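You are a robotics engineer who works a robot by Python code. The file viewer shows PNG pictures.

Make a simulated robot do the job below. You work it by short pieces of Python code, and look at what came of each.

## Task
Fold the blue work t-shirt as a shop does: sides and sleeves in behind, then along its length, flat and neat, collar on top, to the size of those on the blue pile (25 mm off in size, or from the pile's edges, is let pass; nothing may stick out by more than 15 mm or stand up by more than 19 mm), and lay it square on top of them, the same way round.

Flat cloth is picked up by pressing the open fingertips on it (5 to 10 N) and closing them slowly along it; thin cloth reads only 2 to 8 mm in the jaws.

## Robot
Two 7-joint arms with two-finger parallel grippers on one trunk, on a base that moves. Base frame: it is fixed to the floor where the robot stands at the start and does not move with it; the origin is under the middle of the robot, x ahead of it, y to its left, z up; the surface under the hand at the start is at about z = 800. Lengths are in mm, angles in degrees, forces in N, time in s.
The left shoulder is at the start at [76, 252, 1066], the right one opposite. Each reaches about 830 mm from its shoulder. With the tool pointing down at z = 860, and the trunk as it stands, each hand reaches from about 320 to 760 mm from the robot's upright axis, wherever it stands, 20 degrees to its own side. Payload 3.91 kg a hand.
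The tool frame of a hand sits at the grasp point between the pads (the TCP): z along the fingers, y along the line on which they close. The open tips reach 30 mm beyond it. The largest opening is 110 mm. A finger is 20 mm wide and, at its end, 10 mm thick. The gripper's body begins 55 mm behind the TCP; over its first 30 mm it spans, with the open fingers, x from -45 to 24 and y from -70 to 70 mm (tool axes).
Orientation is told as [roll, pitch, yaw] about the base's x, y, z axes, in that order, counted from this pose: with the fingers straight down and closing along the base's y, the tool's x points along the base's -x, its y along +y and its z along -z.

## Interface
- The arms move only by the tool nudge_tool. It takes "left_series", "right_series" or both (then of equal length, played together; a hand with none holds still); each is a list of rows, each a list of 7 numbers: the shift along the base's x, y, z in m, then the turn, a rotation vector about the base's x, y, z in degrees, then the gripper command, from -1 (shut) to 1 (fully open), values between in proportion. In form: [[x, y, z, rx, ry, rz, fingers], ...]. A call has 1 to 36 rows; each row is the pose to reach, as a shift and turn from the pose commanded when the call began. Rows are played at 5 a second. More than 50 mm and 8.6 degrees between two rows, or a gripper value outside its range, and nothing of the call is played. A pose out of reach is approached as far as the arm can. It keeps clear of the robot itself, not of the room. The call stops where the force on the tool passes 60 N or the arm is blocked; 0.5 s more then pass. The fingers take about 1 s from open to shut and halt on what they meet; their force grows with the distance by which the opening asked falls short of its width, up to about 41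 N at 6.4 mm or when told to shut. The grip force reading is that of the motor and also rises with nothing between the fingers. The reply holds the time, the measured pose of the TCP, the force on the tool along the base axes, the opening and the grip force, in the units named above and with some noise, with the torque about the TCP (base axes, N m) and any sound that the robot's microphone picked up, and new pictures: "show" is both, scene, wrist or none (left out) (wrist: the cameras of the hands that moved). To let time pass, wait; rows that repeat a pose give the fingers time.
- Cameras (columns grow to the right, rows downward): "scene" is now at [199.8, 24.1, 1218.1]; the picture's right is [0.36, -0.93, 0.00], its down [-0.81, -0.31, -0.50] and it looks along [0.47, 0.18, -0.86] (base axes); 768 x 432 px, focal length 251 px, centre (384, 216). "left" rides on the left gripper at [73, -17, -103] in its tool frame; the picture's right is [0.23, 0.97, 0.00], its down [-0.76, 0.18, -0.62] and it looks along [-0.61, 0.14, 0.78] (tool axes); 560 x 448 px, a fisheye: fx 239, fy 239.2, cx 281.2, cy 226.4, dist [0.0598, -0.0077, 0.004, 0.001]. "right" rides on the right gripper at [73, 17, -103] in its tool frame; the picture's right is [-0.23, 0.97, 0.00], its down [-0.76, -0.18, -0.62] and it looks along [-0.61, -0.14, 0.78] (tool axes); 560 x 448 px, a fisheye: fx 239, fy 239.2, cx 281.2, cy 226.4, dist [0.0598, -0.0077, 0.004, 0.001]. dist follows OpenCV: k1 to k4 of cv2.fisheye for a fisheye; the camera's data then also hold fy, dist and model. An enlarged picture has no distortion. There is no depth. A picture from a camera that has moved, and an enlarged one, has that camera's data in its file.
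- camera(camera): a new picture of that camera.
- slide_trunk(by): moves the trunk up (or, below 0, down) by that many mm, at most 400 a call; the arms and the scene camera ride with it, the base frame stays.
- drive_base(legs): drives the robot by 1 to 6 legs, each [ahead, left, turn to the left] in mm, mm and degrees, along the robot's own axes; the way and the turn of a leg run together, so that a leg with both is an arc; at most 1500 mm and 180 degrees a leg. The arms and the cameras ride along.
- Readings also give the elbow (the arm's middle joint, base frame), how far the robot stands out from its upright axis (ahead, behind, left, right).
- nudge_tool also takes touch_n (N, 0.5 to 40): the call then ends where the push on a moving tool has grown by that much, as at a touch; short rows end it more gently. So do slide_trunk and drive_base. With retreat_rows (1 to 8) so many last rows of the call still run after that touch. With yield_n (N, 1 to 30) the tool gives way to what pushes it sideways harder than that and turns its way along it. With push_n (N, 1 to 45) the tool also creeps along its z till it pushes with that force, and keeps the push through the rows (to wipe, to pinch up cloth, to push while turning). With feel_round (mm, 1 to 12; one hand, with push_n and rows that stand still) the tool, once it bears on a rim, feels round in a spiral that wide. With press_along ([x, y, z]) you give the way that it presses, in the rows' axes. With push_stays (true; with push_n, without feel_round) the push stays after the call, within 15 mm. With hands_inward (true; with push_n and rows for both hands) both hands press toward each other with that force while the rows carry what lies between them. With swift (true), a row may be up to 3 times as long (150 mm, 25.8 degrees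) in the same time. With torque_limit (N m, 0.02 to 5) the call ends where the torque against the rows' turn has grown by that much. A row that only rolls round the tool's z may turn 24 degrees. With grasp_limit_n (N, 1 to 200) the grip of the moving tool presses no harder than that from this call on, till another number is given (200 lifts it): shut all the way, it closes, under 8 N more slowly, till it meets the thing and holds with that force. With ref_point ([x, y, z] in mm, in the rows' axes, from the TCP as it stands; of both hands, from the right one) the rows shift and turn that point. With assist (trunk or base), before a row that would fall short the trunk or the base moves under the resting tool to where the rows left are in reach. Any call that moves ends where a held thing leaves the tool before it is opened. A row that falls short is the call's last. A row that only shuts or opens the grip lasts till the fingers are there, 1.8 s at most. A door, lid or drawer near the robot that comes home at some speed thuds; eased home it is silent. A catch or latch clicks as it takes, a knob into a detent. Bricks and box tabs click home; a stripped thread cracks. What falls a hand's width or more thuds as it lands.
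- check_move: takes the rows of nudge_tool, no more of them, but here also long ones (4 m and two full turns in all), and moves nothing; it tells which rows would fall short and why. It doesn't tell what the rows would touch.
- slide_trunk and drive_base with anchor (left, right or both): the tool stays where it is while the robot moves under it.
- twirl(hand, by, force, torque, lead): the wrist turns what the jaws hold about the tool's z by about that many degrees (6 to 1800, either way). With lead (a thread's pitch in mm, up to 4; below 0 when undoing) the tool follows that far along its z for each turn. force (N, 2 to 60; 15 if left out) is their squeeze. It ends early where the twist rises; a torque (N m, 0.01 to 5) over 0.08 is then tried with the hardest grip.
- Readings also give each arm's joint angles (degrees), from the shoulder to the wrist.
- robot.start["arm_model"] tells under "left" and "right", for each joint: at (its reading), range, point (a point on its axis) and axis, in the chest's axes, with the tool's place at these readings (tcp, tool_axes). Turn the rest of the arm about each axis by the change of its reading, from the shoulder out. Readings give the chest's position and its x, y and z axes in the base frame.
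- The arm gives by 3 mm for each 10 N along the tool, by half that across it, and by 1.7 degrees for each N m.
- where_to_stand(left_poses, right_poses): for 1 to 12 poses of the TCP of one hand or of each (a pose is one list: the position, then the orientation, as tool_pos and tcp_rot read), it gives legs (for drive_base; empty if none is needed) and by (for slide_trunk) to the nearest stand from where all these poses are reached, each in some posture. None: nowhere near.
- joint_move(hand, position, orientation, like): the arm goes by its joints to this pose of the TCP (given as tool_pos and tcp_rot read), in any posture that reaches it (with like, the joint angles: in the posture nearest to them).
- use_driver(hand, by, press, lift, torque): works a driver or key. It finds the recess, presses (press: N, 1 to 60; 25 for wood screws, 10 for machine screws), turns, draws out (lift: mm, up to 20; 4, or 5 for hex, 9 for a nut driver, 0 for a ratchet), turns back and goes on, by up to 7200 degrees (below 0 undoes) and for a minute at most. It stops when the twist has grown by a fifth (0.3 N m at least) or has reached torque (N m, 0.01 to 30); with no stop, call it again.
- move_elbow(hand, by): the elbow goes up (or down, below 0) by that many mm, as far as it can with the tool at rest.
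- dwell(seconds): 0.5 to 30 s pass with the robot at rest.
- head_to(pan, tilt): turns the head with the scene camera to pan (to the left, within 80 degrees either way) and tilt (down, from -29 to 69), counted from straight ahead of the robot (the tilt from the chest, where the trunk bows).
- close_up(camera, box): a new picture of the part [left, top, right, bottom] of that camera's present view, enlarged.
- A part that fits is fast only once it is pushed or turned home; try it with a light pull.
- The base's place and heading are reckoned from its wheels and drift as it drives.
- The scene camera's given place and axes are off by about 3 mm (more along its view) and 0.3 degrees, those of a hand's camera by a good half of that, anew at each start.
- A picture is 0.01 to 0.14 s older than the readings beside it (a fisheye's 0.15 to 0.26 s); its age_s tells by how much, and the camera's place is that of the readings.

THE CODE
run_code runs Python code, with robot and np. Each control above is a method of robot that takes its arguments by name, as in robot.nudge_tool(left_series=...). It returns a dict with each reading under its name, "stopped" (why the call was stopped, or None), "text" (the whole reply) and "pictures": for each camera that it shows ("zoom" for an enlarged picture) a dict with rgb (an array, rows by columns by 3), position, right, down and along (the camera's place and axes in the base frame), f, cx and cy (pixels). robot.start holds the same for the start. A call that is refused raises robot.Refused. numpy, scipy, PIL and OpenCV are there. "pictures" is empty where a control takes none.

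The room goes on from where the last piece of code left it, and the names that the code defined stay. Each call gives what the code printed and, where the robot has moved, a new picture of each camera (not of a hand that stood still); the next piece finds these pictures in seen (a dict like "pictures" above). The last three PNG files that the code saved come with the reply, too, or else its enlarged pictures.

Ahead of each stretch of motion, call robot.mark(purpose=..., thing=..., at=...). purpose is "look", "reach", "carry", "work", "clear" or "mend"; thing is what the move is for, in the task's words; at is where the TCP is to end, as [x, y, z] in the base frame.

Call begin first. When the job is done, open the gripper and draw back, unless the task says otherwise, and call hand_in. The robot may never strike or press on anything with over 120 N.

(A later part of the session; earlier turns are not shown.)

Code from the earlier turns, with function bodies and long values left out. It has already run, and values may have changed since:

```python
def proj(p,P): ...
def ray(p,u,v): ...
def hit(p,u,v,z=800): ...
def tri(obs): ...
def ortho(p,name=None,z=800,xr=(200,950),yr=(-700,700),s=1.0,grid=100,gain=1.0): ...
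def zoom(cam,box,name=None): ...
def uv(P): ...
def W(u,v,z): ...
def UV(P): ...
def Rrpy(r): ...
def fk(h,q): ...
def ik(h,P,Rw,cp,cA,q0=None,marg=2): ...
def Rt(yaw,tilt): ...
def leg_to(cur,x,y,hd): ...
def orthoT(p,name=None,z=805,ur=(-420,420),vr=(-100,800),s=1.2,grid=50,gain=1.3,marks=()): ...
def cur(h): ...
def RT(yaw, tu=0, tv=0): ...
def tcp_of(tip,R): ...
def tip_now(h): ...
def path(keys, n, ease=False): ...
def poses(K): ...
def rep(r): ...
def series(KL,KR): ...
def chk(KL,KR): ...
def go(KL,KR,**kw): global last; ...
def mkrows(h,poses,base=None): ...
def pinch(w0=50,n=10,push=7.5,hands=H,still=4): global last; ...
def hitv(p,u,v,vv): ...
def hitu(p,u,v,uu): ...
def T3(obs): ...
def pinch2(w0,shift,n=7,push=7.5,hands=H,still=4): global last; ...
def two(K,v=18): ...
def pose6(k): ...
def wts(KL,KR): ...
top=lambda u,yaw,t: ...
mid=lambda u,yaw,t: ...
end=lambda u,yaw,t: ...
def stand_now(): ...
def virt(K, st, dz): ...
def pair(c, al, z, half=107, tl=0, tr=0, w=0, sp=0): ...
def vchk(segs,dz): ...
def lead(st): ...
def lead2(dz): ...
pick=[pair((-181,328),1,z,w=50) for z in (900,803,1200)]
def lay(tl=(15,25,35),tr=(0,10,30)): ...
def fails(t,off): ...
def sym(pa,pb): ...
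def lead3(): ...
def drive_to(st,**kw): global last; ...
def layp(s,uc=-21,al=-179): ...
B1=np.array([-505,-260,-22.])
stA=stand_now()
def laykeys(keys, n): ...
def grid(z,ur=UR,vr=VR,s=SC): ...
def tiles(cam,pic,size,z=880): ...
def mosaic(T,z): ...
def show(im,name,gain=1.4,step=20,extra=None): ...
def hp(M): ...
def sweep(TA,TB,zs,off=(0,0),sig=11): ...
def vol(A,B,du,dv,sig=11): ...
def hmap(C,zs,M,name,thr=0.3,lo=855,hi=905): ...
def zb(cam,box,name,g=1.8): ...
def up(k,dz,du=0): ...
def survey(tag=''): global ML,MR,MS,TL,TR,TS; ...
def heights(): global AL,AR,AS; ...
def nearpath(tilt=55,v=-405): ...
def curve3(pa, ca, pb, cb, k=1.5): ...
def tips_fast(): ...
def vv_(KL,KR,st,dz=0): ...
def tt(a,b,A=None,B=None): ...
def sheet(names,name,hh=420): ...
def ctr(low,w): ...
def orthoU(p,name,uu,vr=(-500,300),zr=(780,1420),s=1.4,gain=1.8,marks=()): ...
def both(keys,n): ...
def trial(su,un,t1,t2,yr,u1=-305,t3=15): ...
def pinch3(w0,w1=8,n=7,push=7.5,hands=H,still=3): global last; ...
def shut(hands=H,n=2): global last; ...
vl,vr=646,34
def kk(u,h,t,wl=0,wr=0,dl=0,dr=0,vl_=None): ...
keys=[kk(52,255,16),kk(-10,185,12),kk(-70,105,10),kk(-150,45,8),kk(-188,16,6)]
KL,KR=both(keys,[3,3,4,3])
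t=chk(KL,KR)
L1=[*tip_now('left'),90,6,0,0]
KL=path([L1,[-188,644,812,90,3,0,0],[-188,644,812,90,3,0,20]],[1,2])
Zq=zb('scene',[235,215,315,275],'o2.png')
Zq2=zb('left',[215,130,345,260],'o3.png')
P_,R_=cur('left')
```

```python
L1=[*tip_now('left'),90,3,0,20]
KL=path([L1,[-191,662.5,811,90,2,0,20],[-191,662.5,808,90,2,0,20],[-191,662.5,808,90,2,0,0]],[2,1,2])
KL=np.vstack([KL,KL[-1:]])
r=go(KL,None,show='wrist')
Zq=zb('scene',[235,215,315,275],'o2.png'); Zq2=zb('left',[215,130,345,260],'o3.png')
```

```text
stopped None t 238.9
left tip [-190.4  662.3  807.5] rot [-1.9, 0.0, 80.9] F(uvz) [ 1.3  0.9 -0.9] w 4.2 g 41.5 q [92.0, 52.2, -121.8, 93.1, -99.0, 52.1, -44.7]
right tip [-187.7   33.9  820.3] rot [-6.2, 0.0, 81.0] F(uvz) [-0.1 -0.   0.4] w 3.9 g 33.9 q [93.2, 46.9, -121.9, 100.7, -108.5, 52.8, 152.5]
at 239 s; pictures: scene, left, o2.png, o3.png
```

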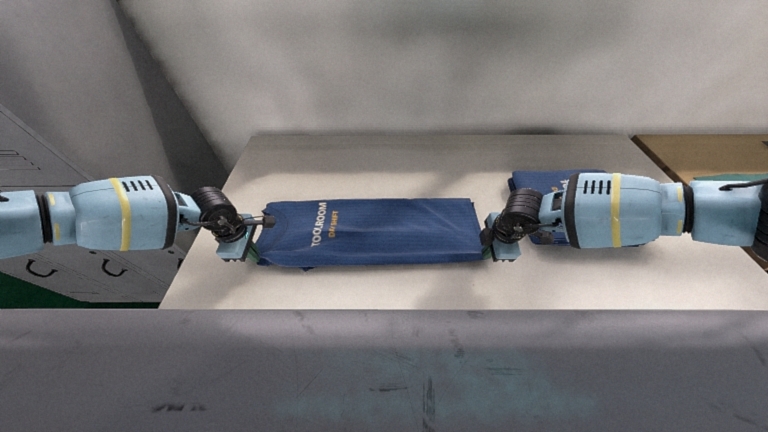

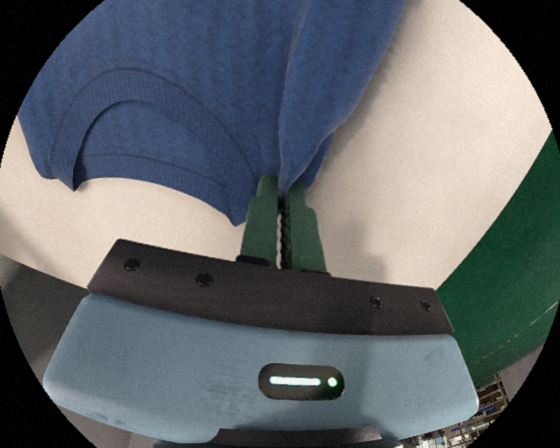

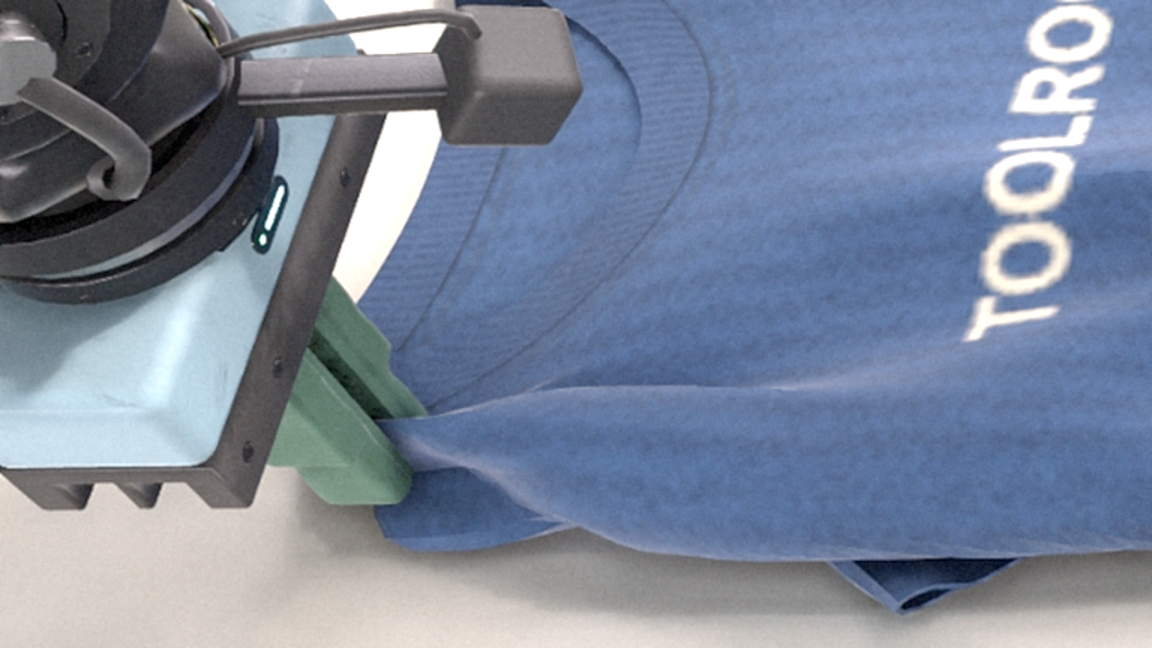

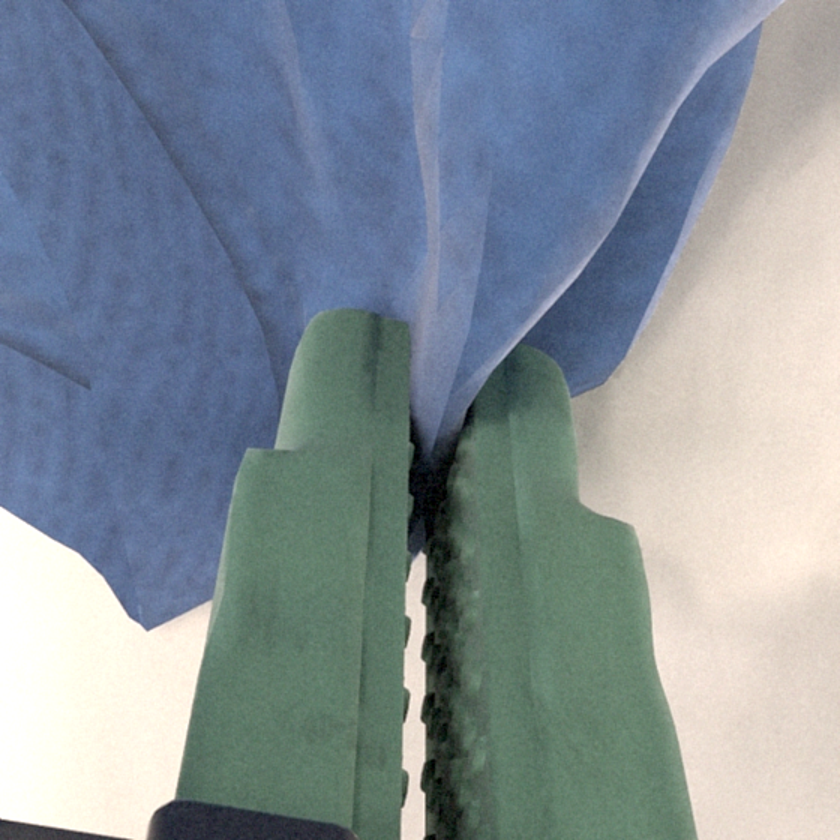

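```python
vl=666
def k2(u,hl,hr,t,w=0,ul=None): return [u if ul is None else ul,vl,800+hl,90,t,0,w, u,vr,800+hr,-270,t,0,w]
keys=[[*tip_now('left'),90,2,0,0,*tip_now('right'),-270,6,0,0],k2(-165,50,52,5),k2(-75,150,148,10),k2(50,283,278,17)]
KL,KR=both(keys,[2,4,6]); t=chk(KL,KR)
if 'every row' in t:
    robot.mark(purpose='work',thing='blue work t-shirt (sides and sleeves in behind)',at=[float(x) for x in tcp_of([50,vr,1078],RT(-270,17,0))])
    r=go(KL,KR,show='both')
    Sx=robot.camera(camera='scene')['pictures']['scene']
    orthoT(Sx,'o1.png',z=805,ur=(-330,200),vr=(-60,780),s=1.3)
    Zq=zb('scene',[190,90,560,300],'o2.png')
```

```text
every row is in reach
stopped None t 242.4
left tip [  49.1  665.9 1083.5] rot [-16.8, 0.0, 80.9] F(uvz) [ 0.7  0.5 -1.2] w 4.2 g 41.4 q [108.1, 31.9, -105.2, 48.1, -81.6, 71.8, -74.5]
right tip [  49.3   33.7 1077. ] rot [-16.9, 0.0, 80.6] F(uvz) [-0.3  0.5 -0.6] w 3.9 g 34.0 q [108.1, 27.7, -105.2, 53.9, -84.3, 71.3, 116.6]
at 243 s; pictures: scene, right, left, o1.png, o2.png
```

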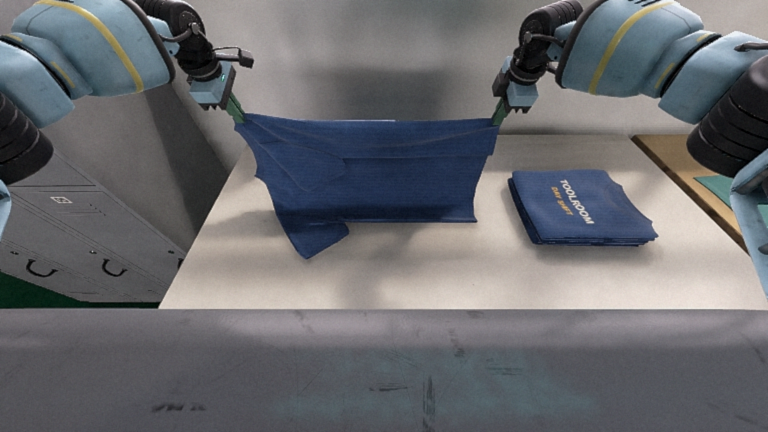

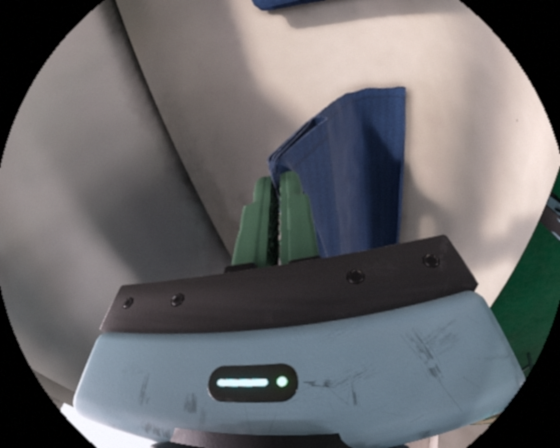

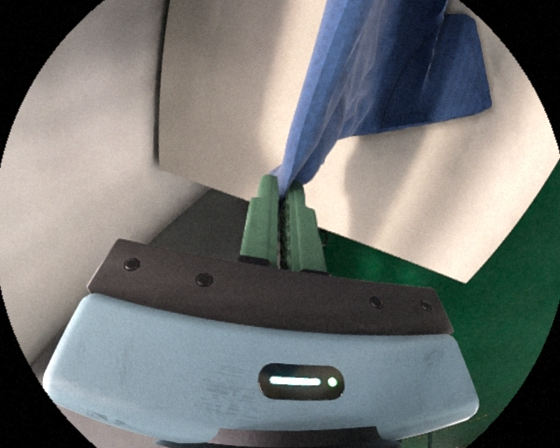

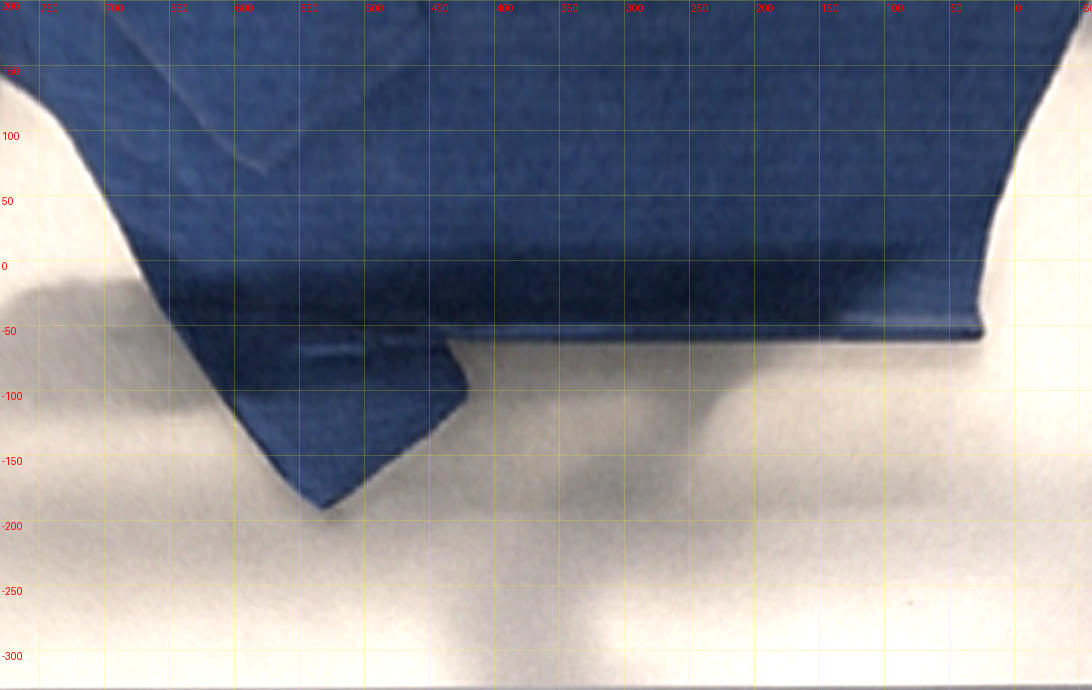

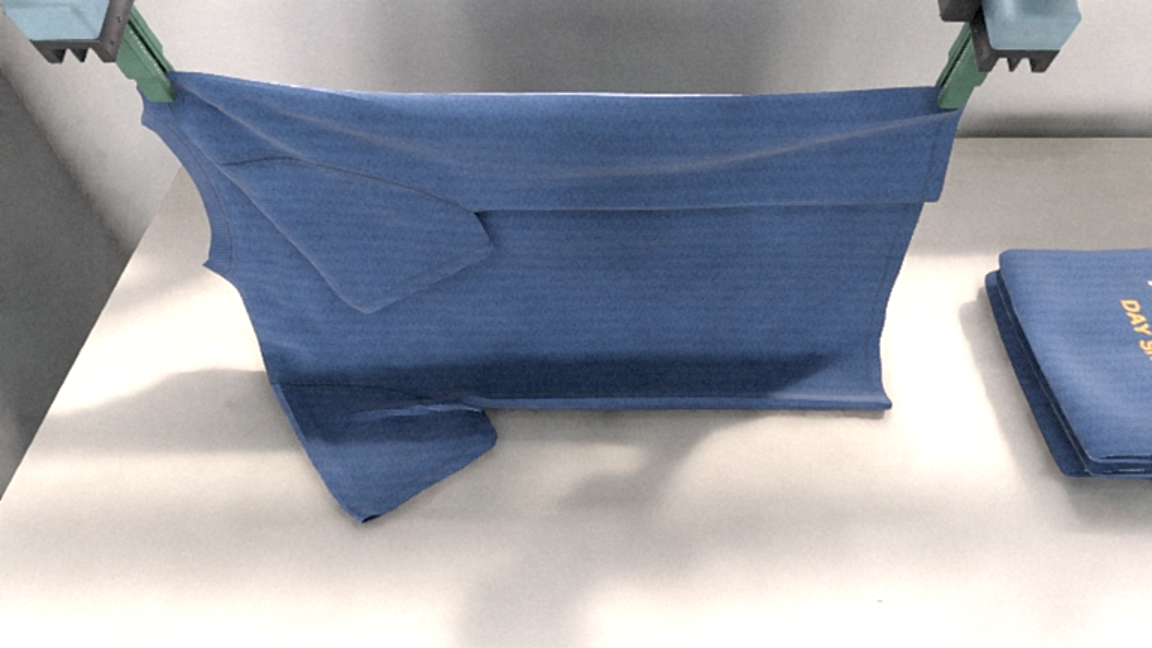

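```python
keys=[k2(50,283,278,17),k2(-5,220,214,15),k2(-85,141,133,14)]
KL,KR=both(keys,[3,4]); t=chk(KL,KR)
r=go(KL,KR,show='both')
Rx=robot.camera(camera='right')['pictures']['right']; Sx=robot.camera(camera='scene')['pictures']['scene']
orthoT(Sx,'o1.png',z=805,ur=(-330,200),vr=(-60,780),s=1.3)
Zq=zb('right',[130,60,400,260],'o2.png'); Zq2=zb('left',[100,0,460,260],'o3.png')
```

```text
every row is in reach
stopped None t 244.8
left tip [-84.6 666.3 941.5] rot [-14.2, 0.0, 80.8] F(uvz) [ 0.9  0.6 -0.9] w 4.2 g 41.0 q [103.8, 52.1, -115.4, 89.6, -96.1, 57.7, -49.8]
right tip [-84.3  33.7 933.4] rot [-14.2, 0.1, 81.0] F(uvz) [-0.3  0.5  0. ] w 3.9 g 34.3 q [103.1, 44.5, -115.6, 92.6, -99.8, 58.4, 142.6]
at 246 s; pictures: scene, right, left, o1.png, o2.png, o3.png
```

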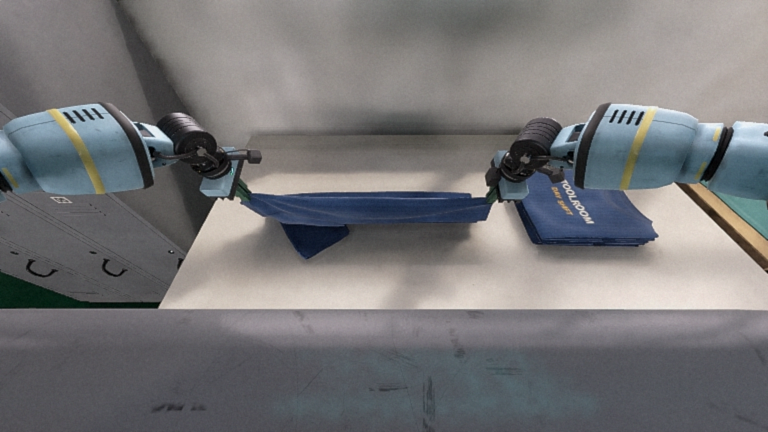

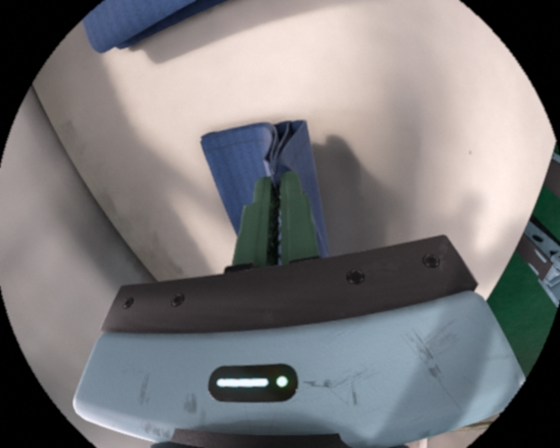

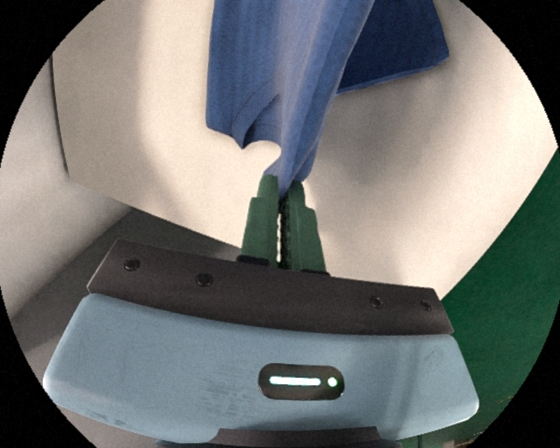

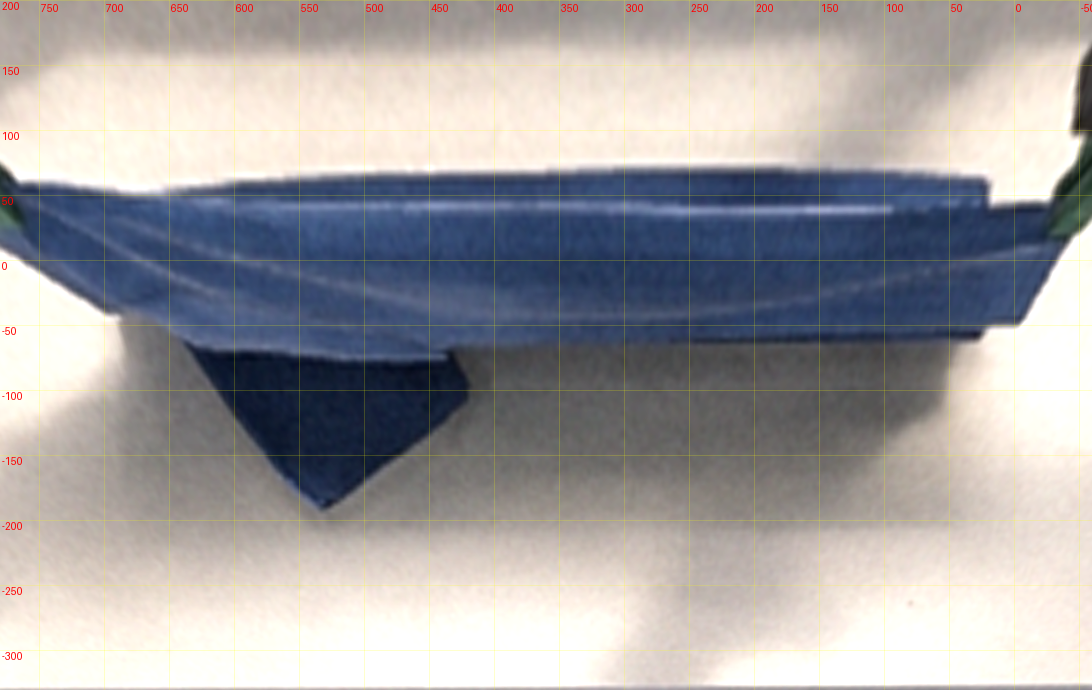

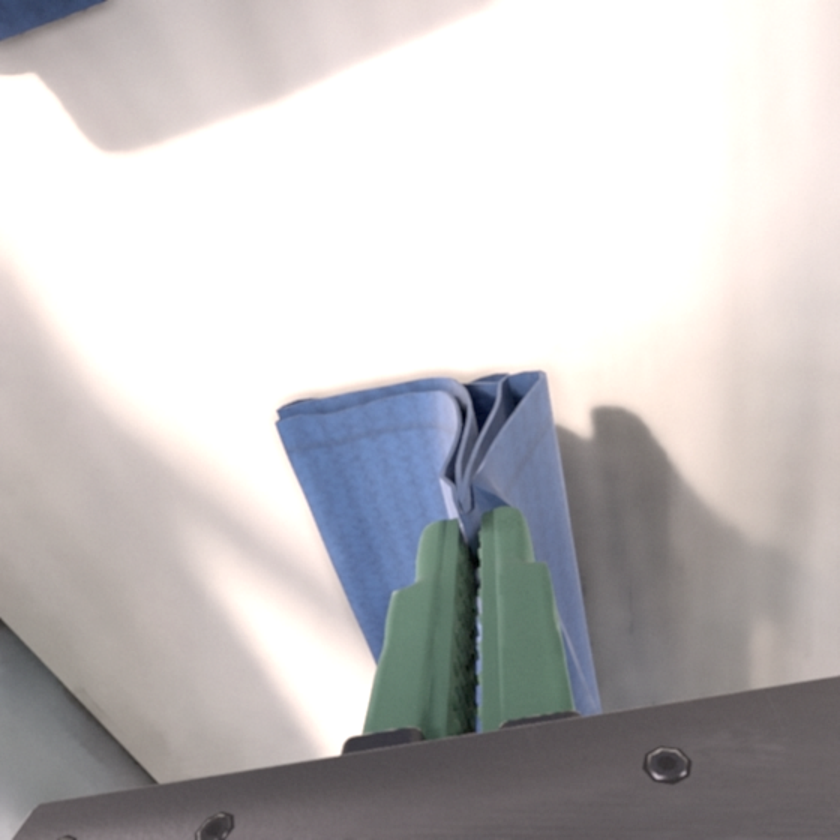

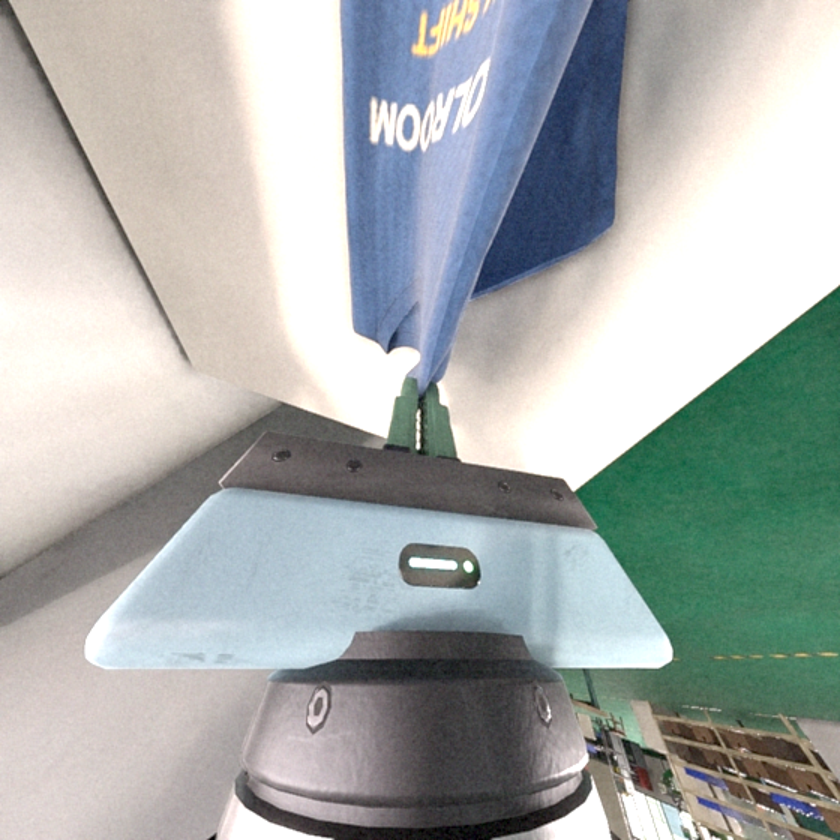

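```python
for z in (808,815,822):
    print(z,'hem',[UV(hit(Zq,a/1.5,b/1.5,z))[:2] for a,b in ((277,412),(325,540),(375,660))],'sh',[UV(hit(Zq2,a/1.5,b/1.5,z))[:2] for a,b in ((353,330),(346,200),(342,20))])
print('neck',[UV(hit(Zq2,388/1.5,352/1.5,z)) for z in (805,812)])
print('scene',[UV(hit(Sx,a,b,818))[:2] for a,b in ((470,193),(430,191.5),(360,192),(300,193))])
```

```text
808 hem [array([50.5, 23.4]), array([55.7, 95. ]), array([ 58.7, 186.8])] sh [array([ 42.4, 685.8]), array([ 52.7, 561.2]), array([ 55.6, 469.7])]
815 hem [array([45.3, 21.7]), array([50.4, 91.2]), array([ 53.3, 180.5])] sh [array([ 38.6, 683.4]), array([ 48.6, 562. ]), array([ 51.4, 473. ])]
822 hem [array([40.2, 20. ]), array([45.1, 87.5]), array([ 48. , 174.2])] sh [array([ 34.8, 681. ]), array([ 44.5, 562.9]), array([ 47.3, 476.2])]
neck [array([-11.1, 701.8, 805. ]), array([-13.5, 698.9, 812. ])]
scene [array([50.3, 26.2]), array([ 56.6, 159.3]), array([ 53.3, 394.5]), array([ 47.8, 595. ])]
at 246 s; pictures: none, as the robot has not moved
```

```python
keys=[k2(-85,141,133,14),k2(-126,119,122,16,ul=-118),k2(-141,90,88,18,ul=-138),k2(-200,46,45,23,ul=-195),k2(-244,14,13,27,ul=-237)]
KL,KR=both(keys,[3,2,3,3]); t=chk(KL,KR)
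if 'every row' in t:
    r=go(KL,KR,show='both')
    Rx=robot.camera(camera='right')['pictures']['right']; Sx=robot.camera(camera='scene')['pictures']['scene']
    orthoT(Sx,'o1.png',z=815,ur=(-330,200),vr=(-60,780),s=1.3)
    Zq=zb('right',[60,110,330,290],'o2.png'); Zq2=zb('scene',[230,190,520,300],'o3.png')
```

```text
every row is in reach
stopped None t 249.1
left tip [-237.7  665.9  814.4] rot [-26.8, 0.2, 80.7] F(uvz) [ 0.7  0.7 -0.7] w 4.2 g 40.8 q [84.7, 68.1, -122.8, 117.6, -154.0, 45.0, -6.9]
right tip [-244.    34.6  813.2] rot [-27.0, -0.2, 81.0] F(uvz) [-0.3  0.1  0.1] w 3.8 g 34.0 q [62.0, 61.4, -97.3, 121.8, -156.9, 60.9, 172.3]
at 249 s; pictures: scene, right, left, o1.png, o2.png, o3.png
```

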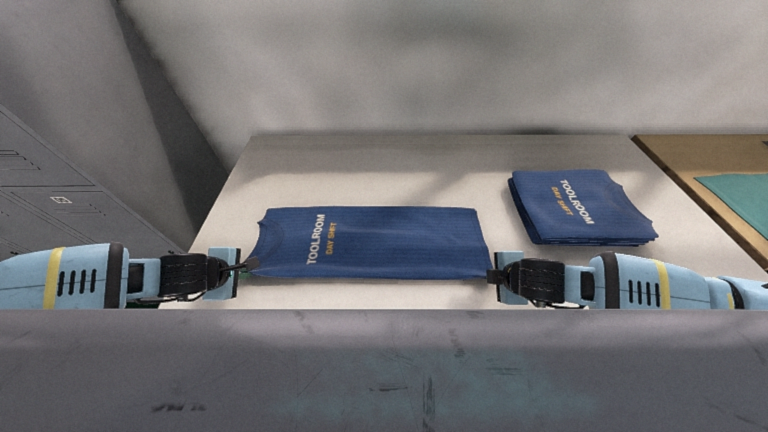

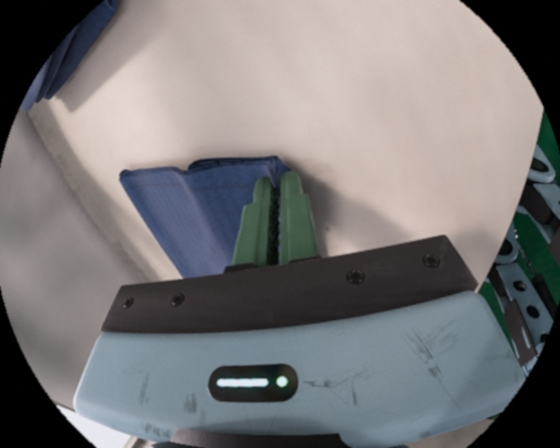

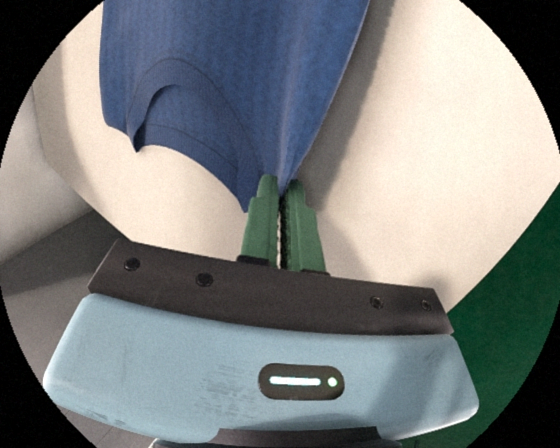

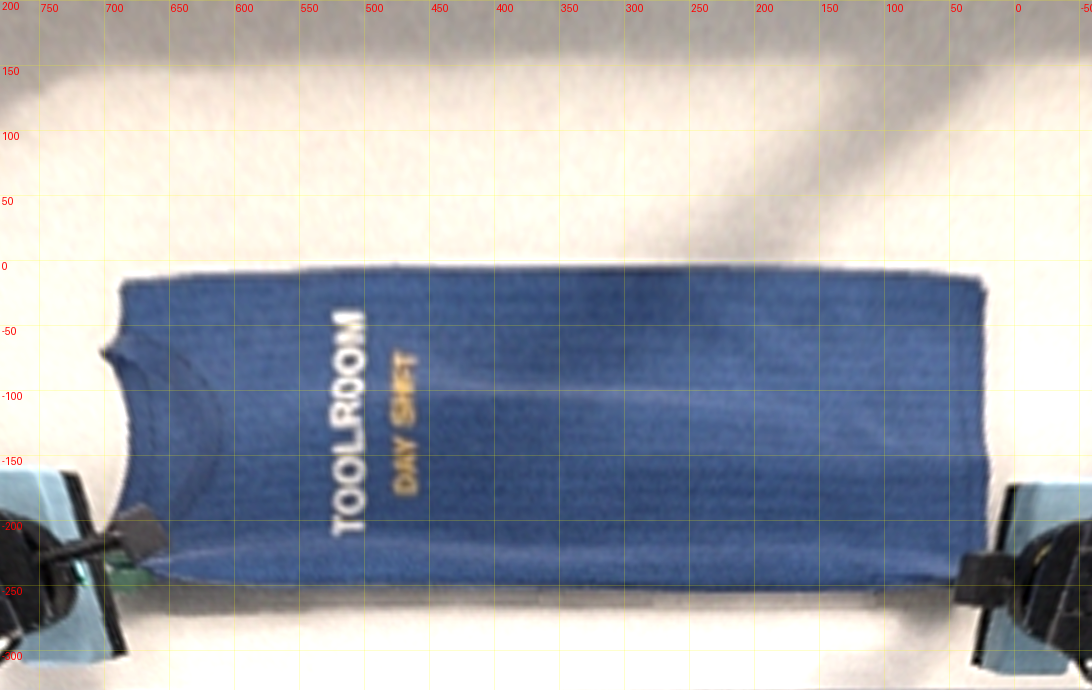

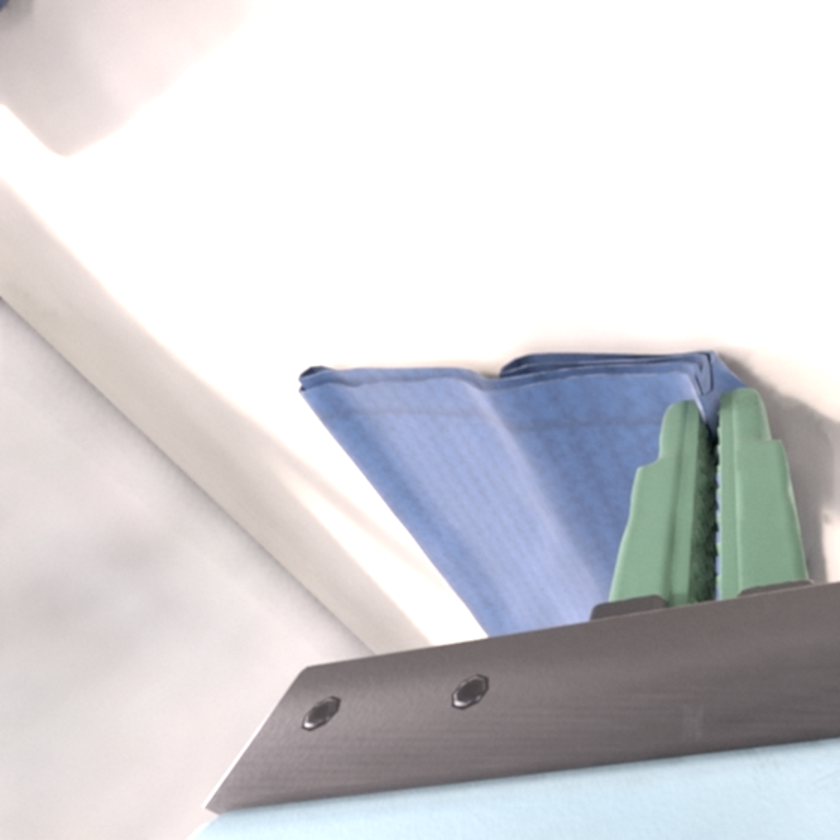

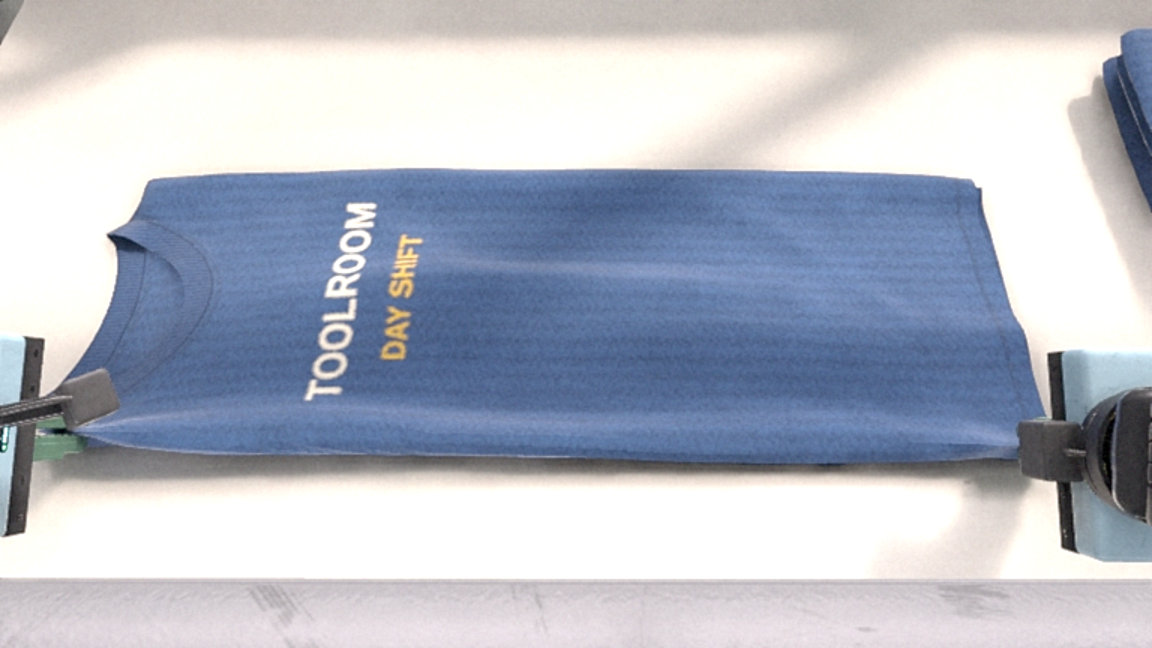

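```python
keys=[k2(-244,14,13,27,ul=-237),k2(-244,11,10,27,ul=-237),k2(-244,12,11,26,w=22,ul=-237),k2(-255,30,29,20,w=26,ul=-248),k2(-266,62,61,10,w=34,ul=-259),k2(-262,130,130,0,w=44,ul=-258)]
KL,KR=both(keys,[1,3,2,2,2]); t=chk(KL,KR)
if 'every row' in t:
    robot.mark(purpose='clear',thing='blue work t-shirt',at=[float(x) for x in W(-262,vr,960)])
    r=go(KL,KR,show='both')
    Rx=robot.camera(camera='right')['pictures']['right']; Sx=robot.camera(camera='scene')['pictures']['scene']; Lx=robot.camera(camera='left')['pictures']['left']
    orthoT(Sx,'o1.png',z=810,ur=(-330,100),vr=(-60,780),s=1.4)
    Zq2=zb('scene',[230,190,520,300],'o3.png'); Zq=zb('right',[130,60,370,240],'o2.png')
```

```text
every row is in reach
stopped None t 252.3
left tip [-256.2  666.1  929.3] rot [-0.1, -0.3, 81.2] F(uvz) [ 1.3  1.  -0.9] w 44.5 g 0.0 q [105.7, 68.1, -118.4, 117.0, -97.9, 69.7, -40.3]
right tip [-262.7   33.3  929.9] rot [0.0, 0.1, 80.8] F(uvz) [-0.3 -0.2 -0.1] w 43.6 g 0.1 q [73.3, 61.2, -80.2, 121.6, -106.6, 85.8, 150.3]
at 252 s; pictures: scene, right, left, o1.png, o3.png, o2.png
```

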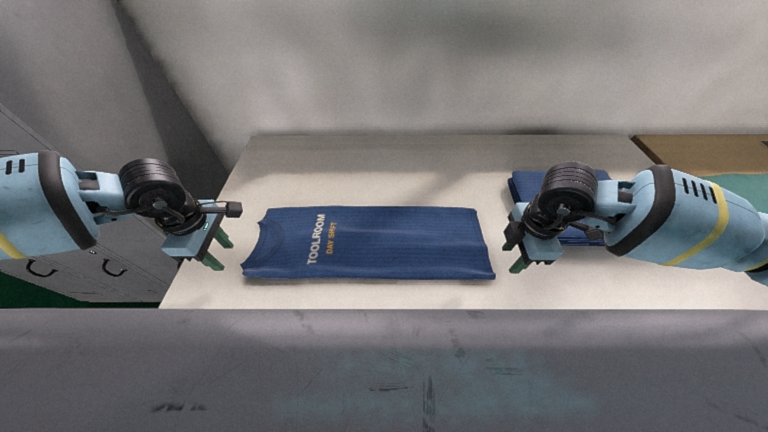

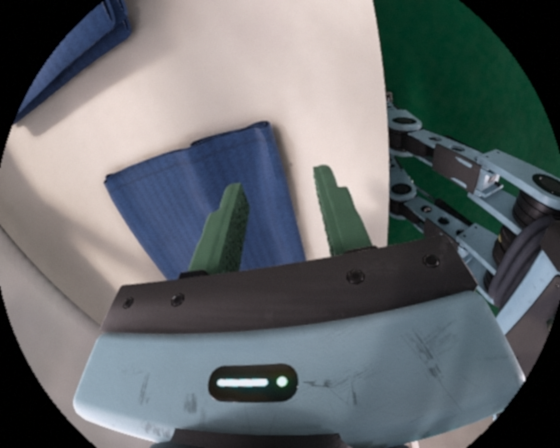

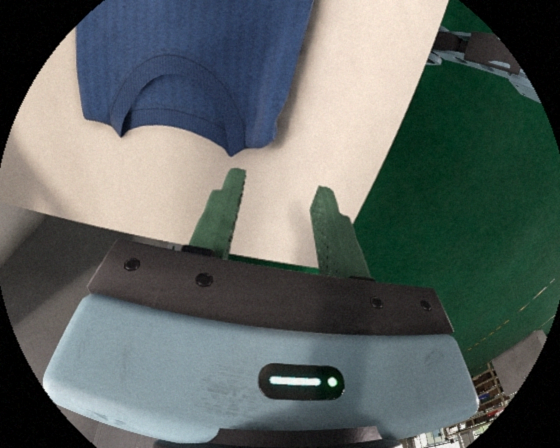

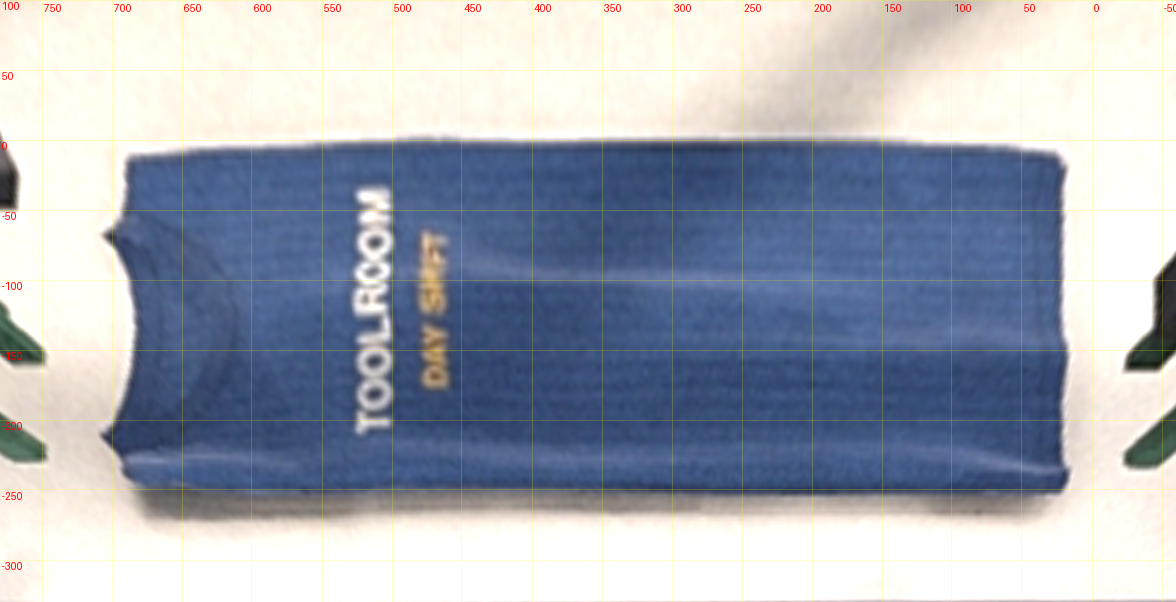

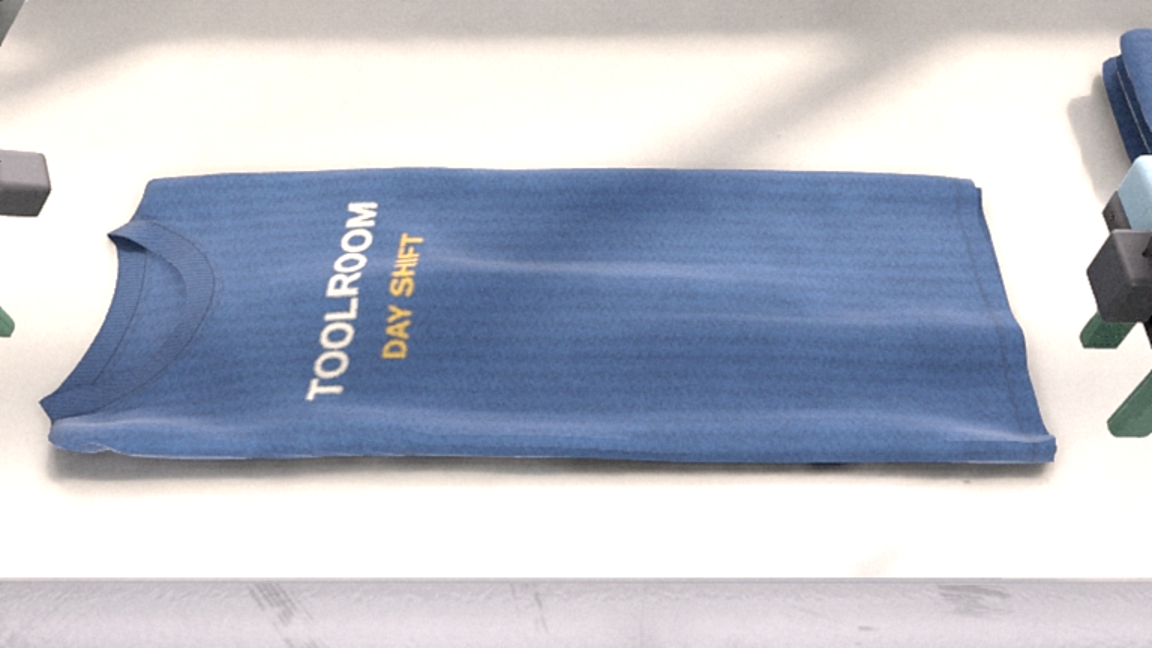

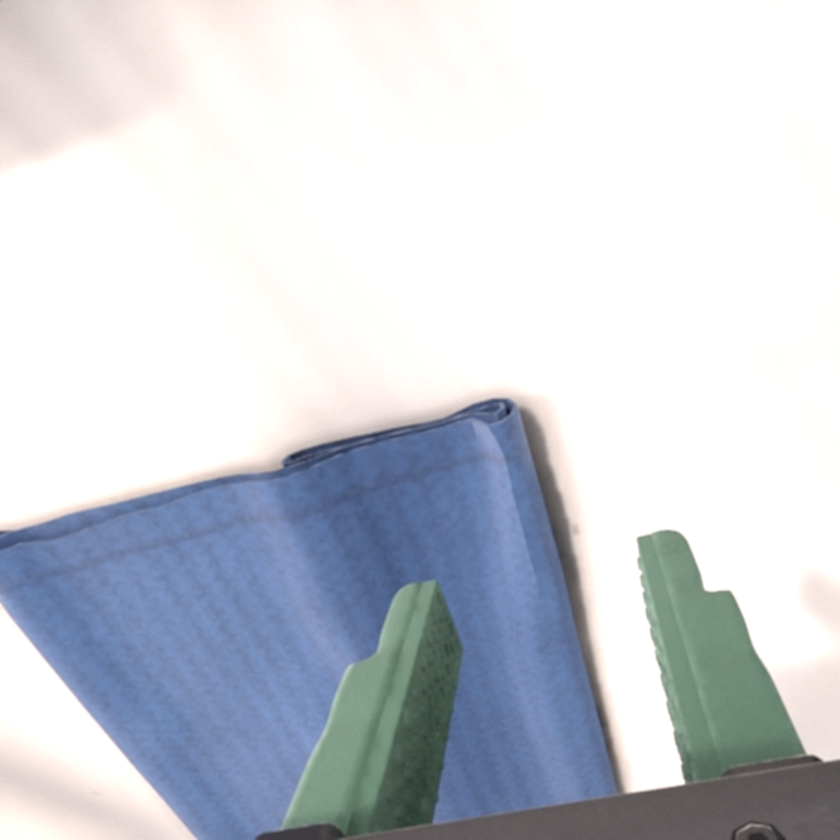

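```python
ZL=zoom('left',[60,0,330,200]); ZR=zoom('right',[90,90,330,290])
orthoT(ZL,'o1.png',z=806,ur=(-300,40),vr=(500,760),s=2.6,grid=20)
orthoT(ZR,'o2.png',z=806,ur=(-300,40),vr=(-30,230),s=2.6,grid=20)
Za=zb('left',[215,95,305,175],'o3.png')
print(UV(ZL['position']),UV(ZR['position']))
print(pick, stA, B1)
```

```text
[-240.   592.8 1062.4] [-279.5  -39.  1062.9]
[([np.float64(-287.98370338173385), np.float64(326.13259251121065), 900, 181, np.float64(0.0), np.float64(0.0), 50], [np.float64(-74.01629661826614), np.float64(329.86740748878935), 900, 1, np.float64(0.0), np.float64(0.0), 50]), ([np.float64(-287.98370338173385), np.float64(326.13259251121065), 803, 181, np.float64(0.0), np.float64(0.0), 50], [np.float64(-74.01629661826614), np.float64(329.86740748878935), 803, 1, np.float64(0.0), np.float64(0.0), 50]), ([np.float64(-287.98370338173385), np.float64(326.13259251121065), 1200, 181, np.float64(0.0), np.float64(0.0), 50], [np.float64(-74.01629661826614), np.float64(329.86740748878935), 1200, 1, np.float64(0.0), np.float64(0.0), 50])] [-576.   130.8   25.5] [-505. -260.  -22.]
at 252 s; pictures: o1.png, o2.png, o3.png
```

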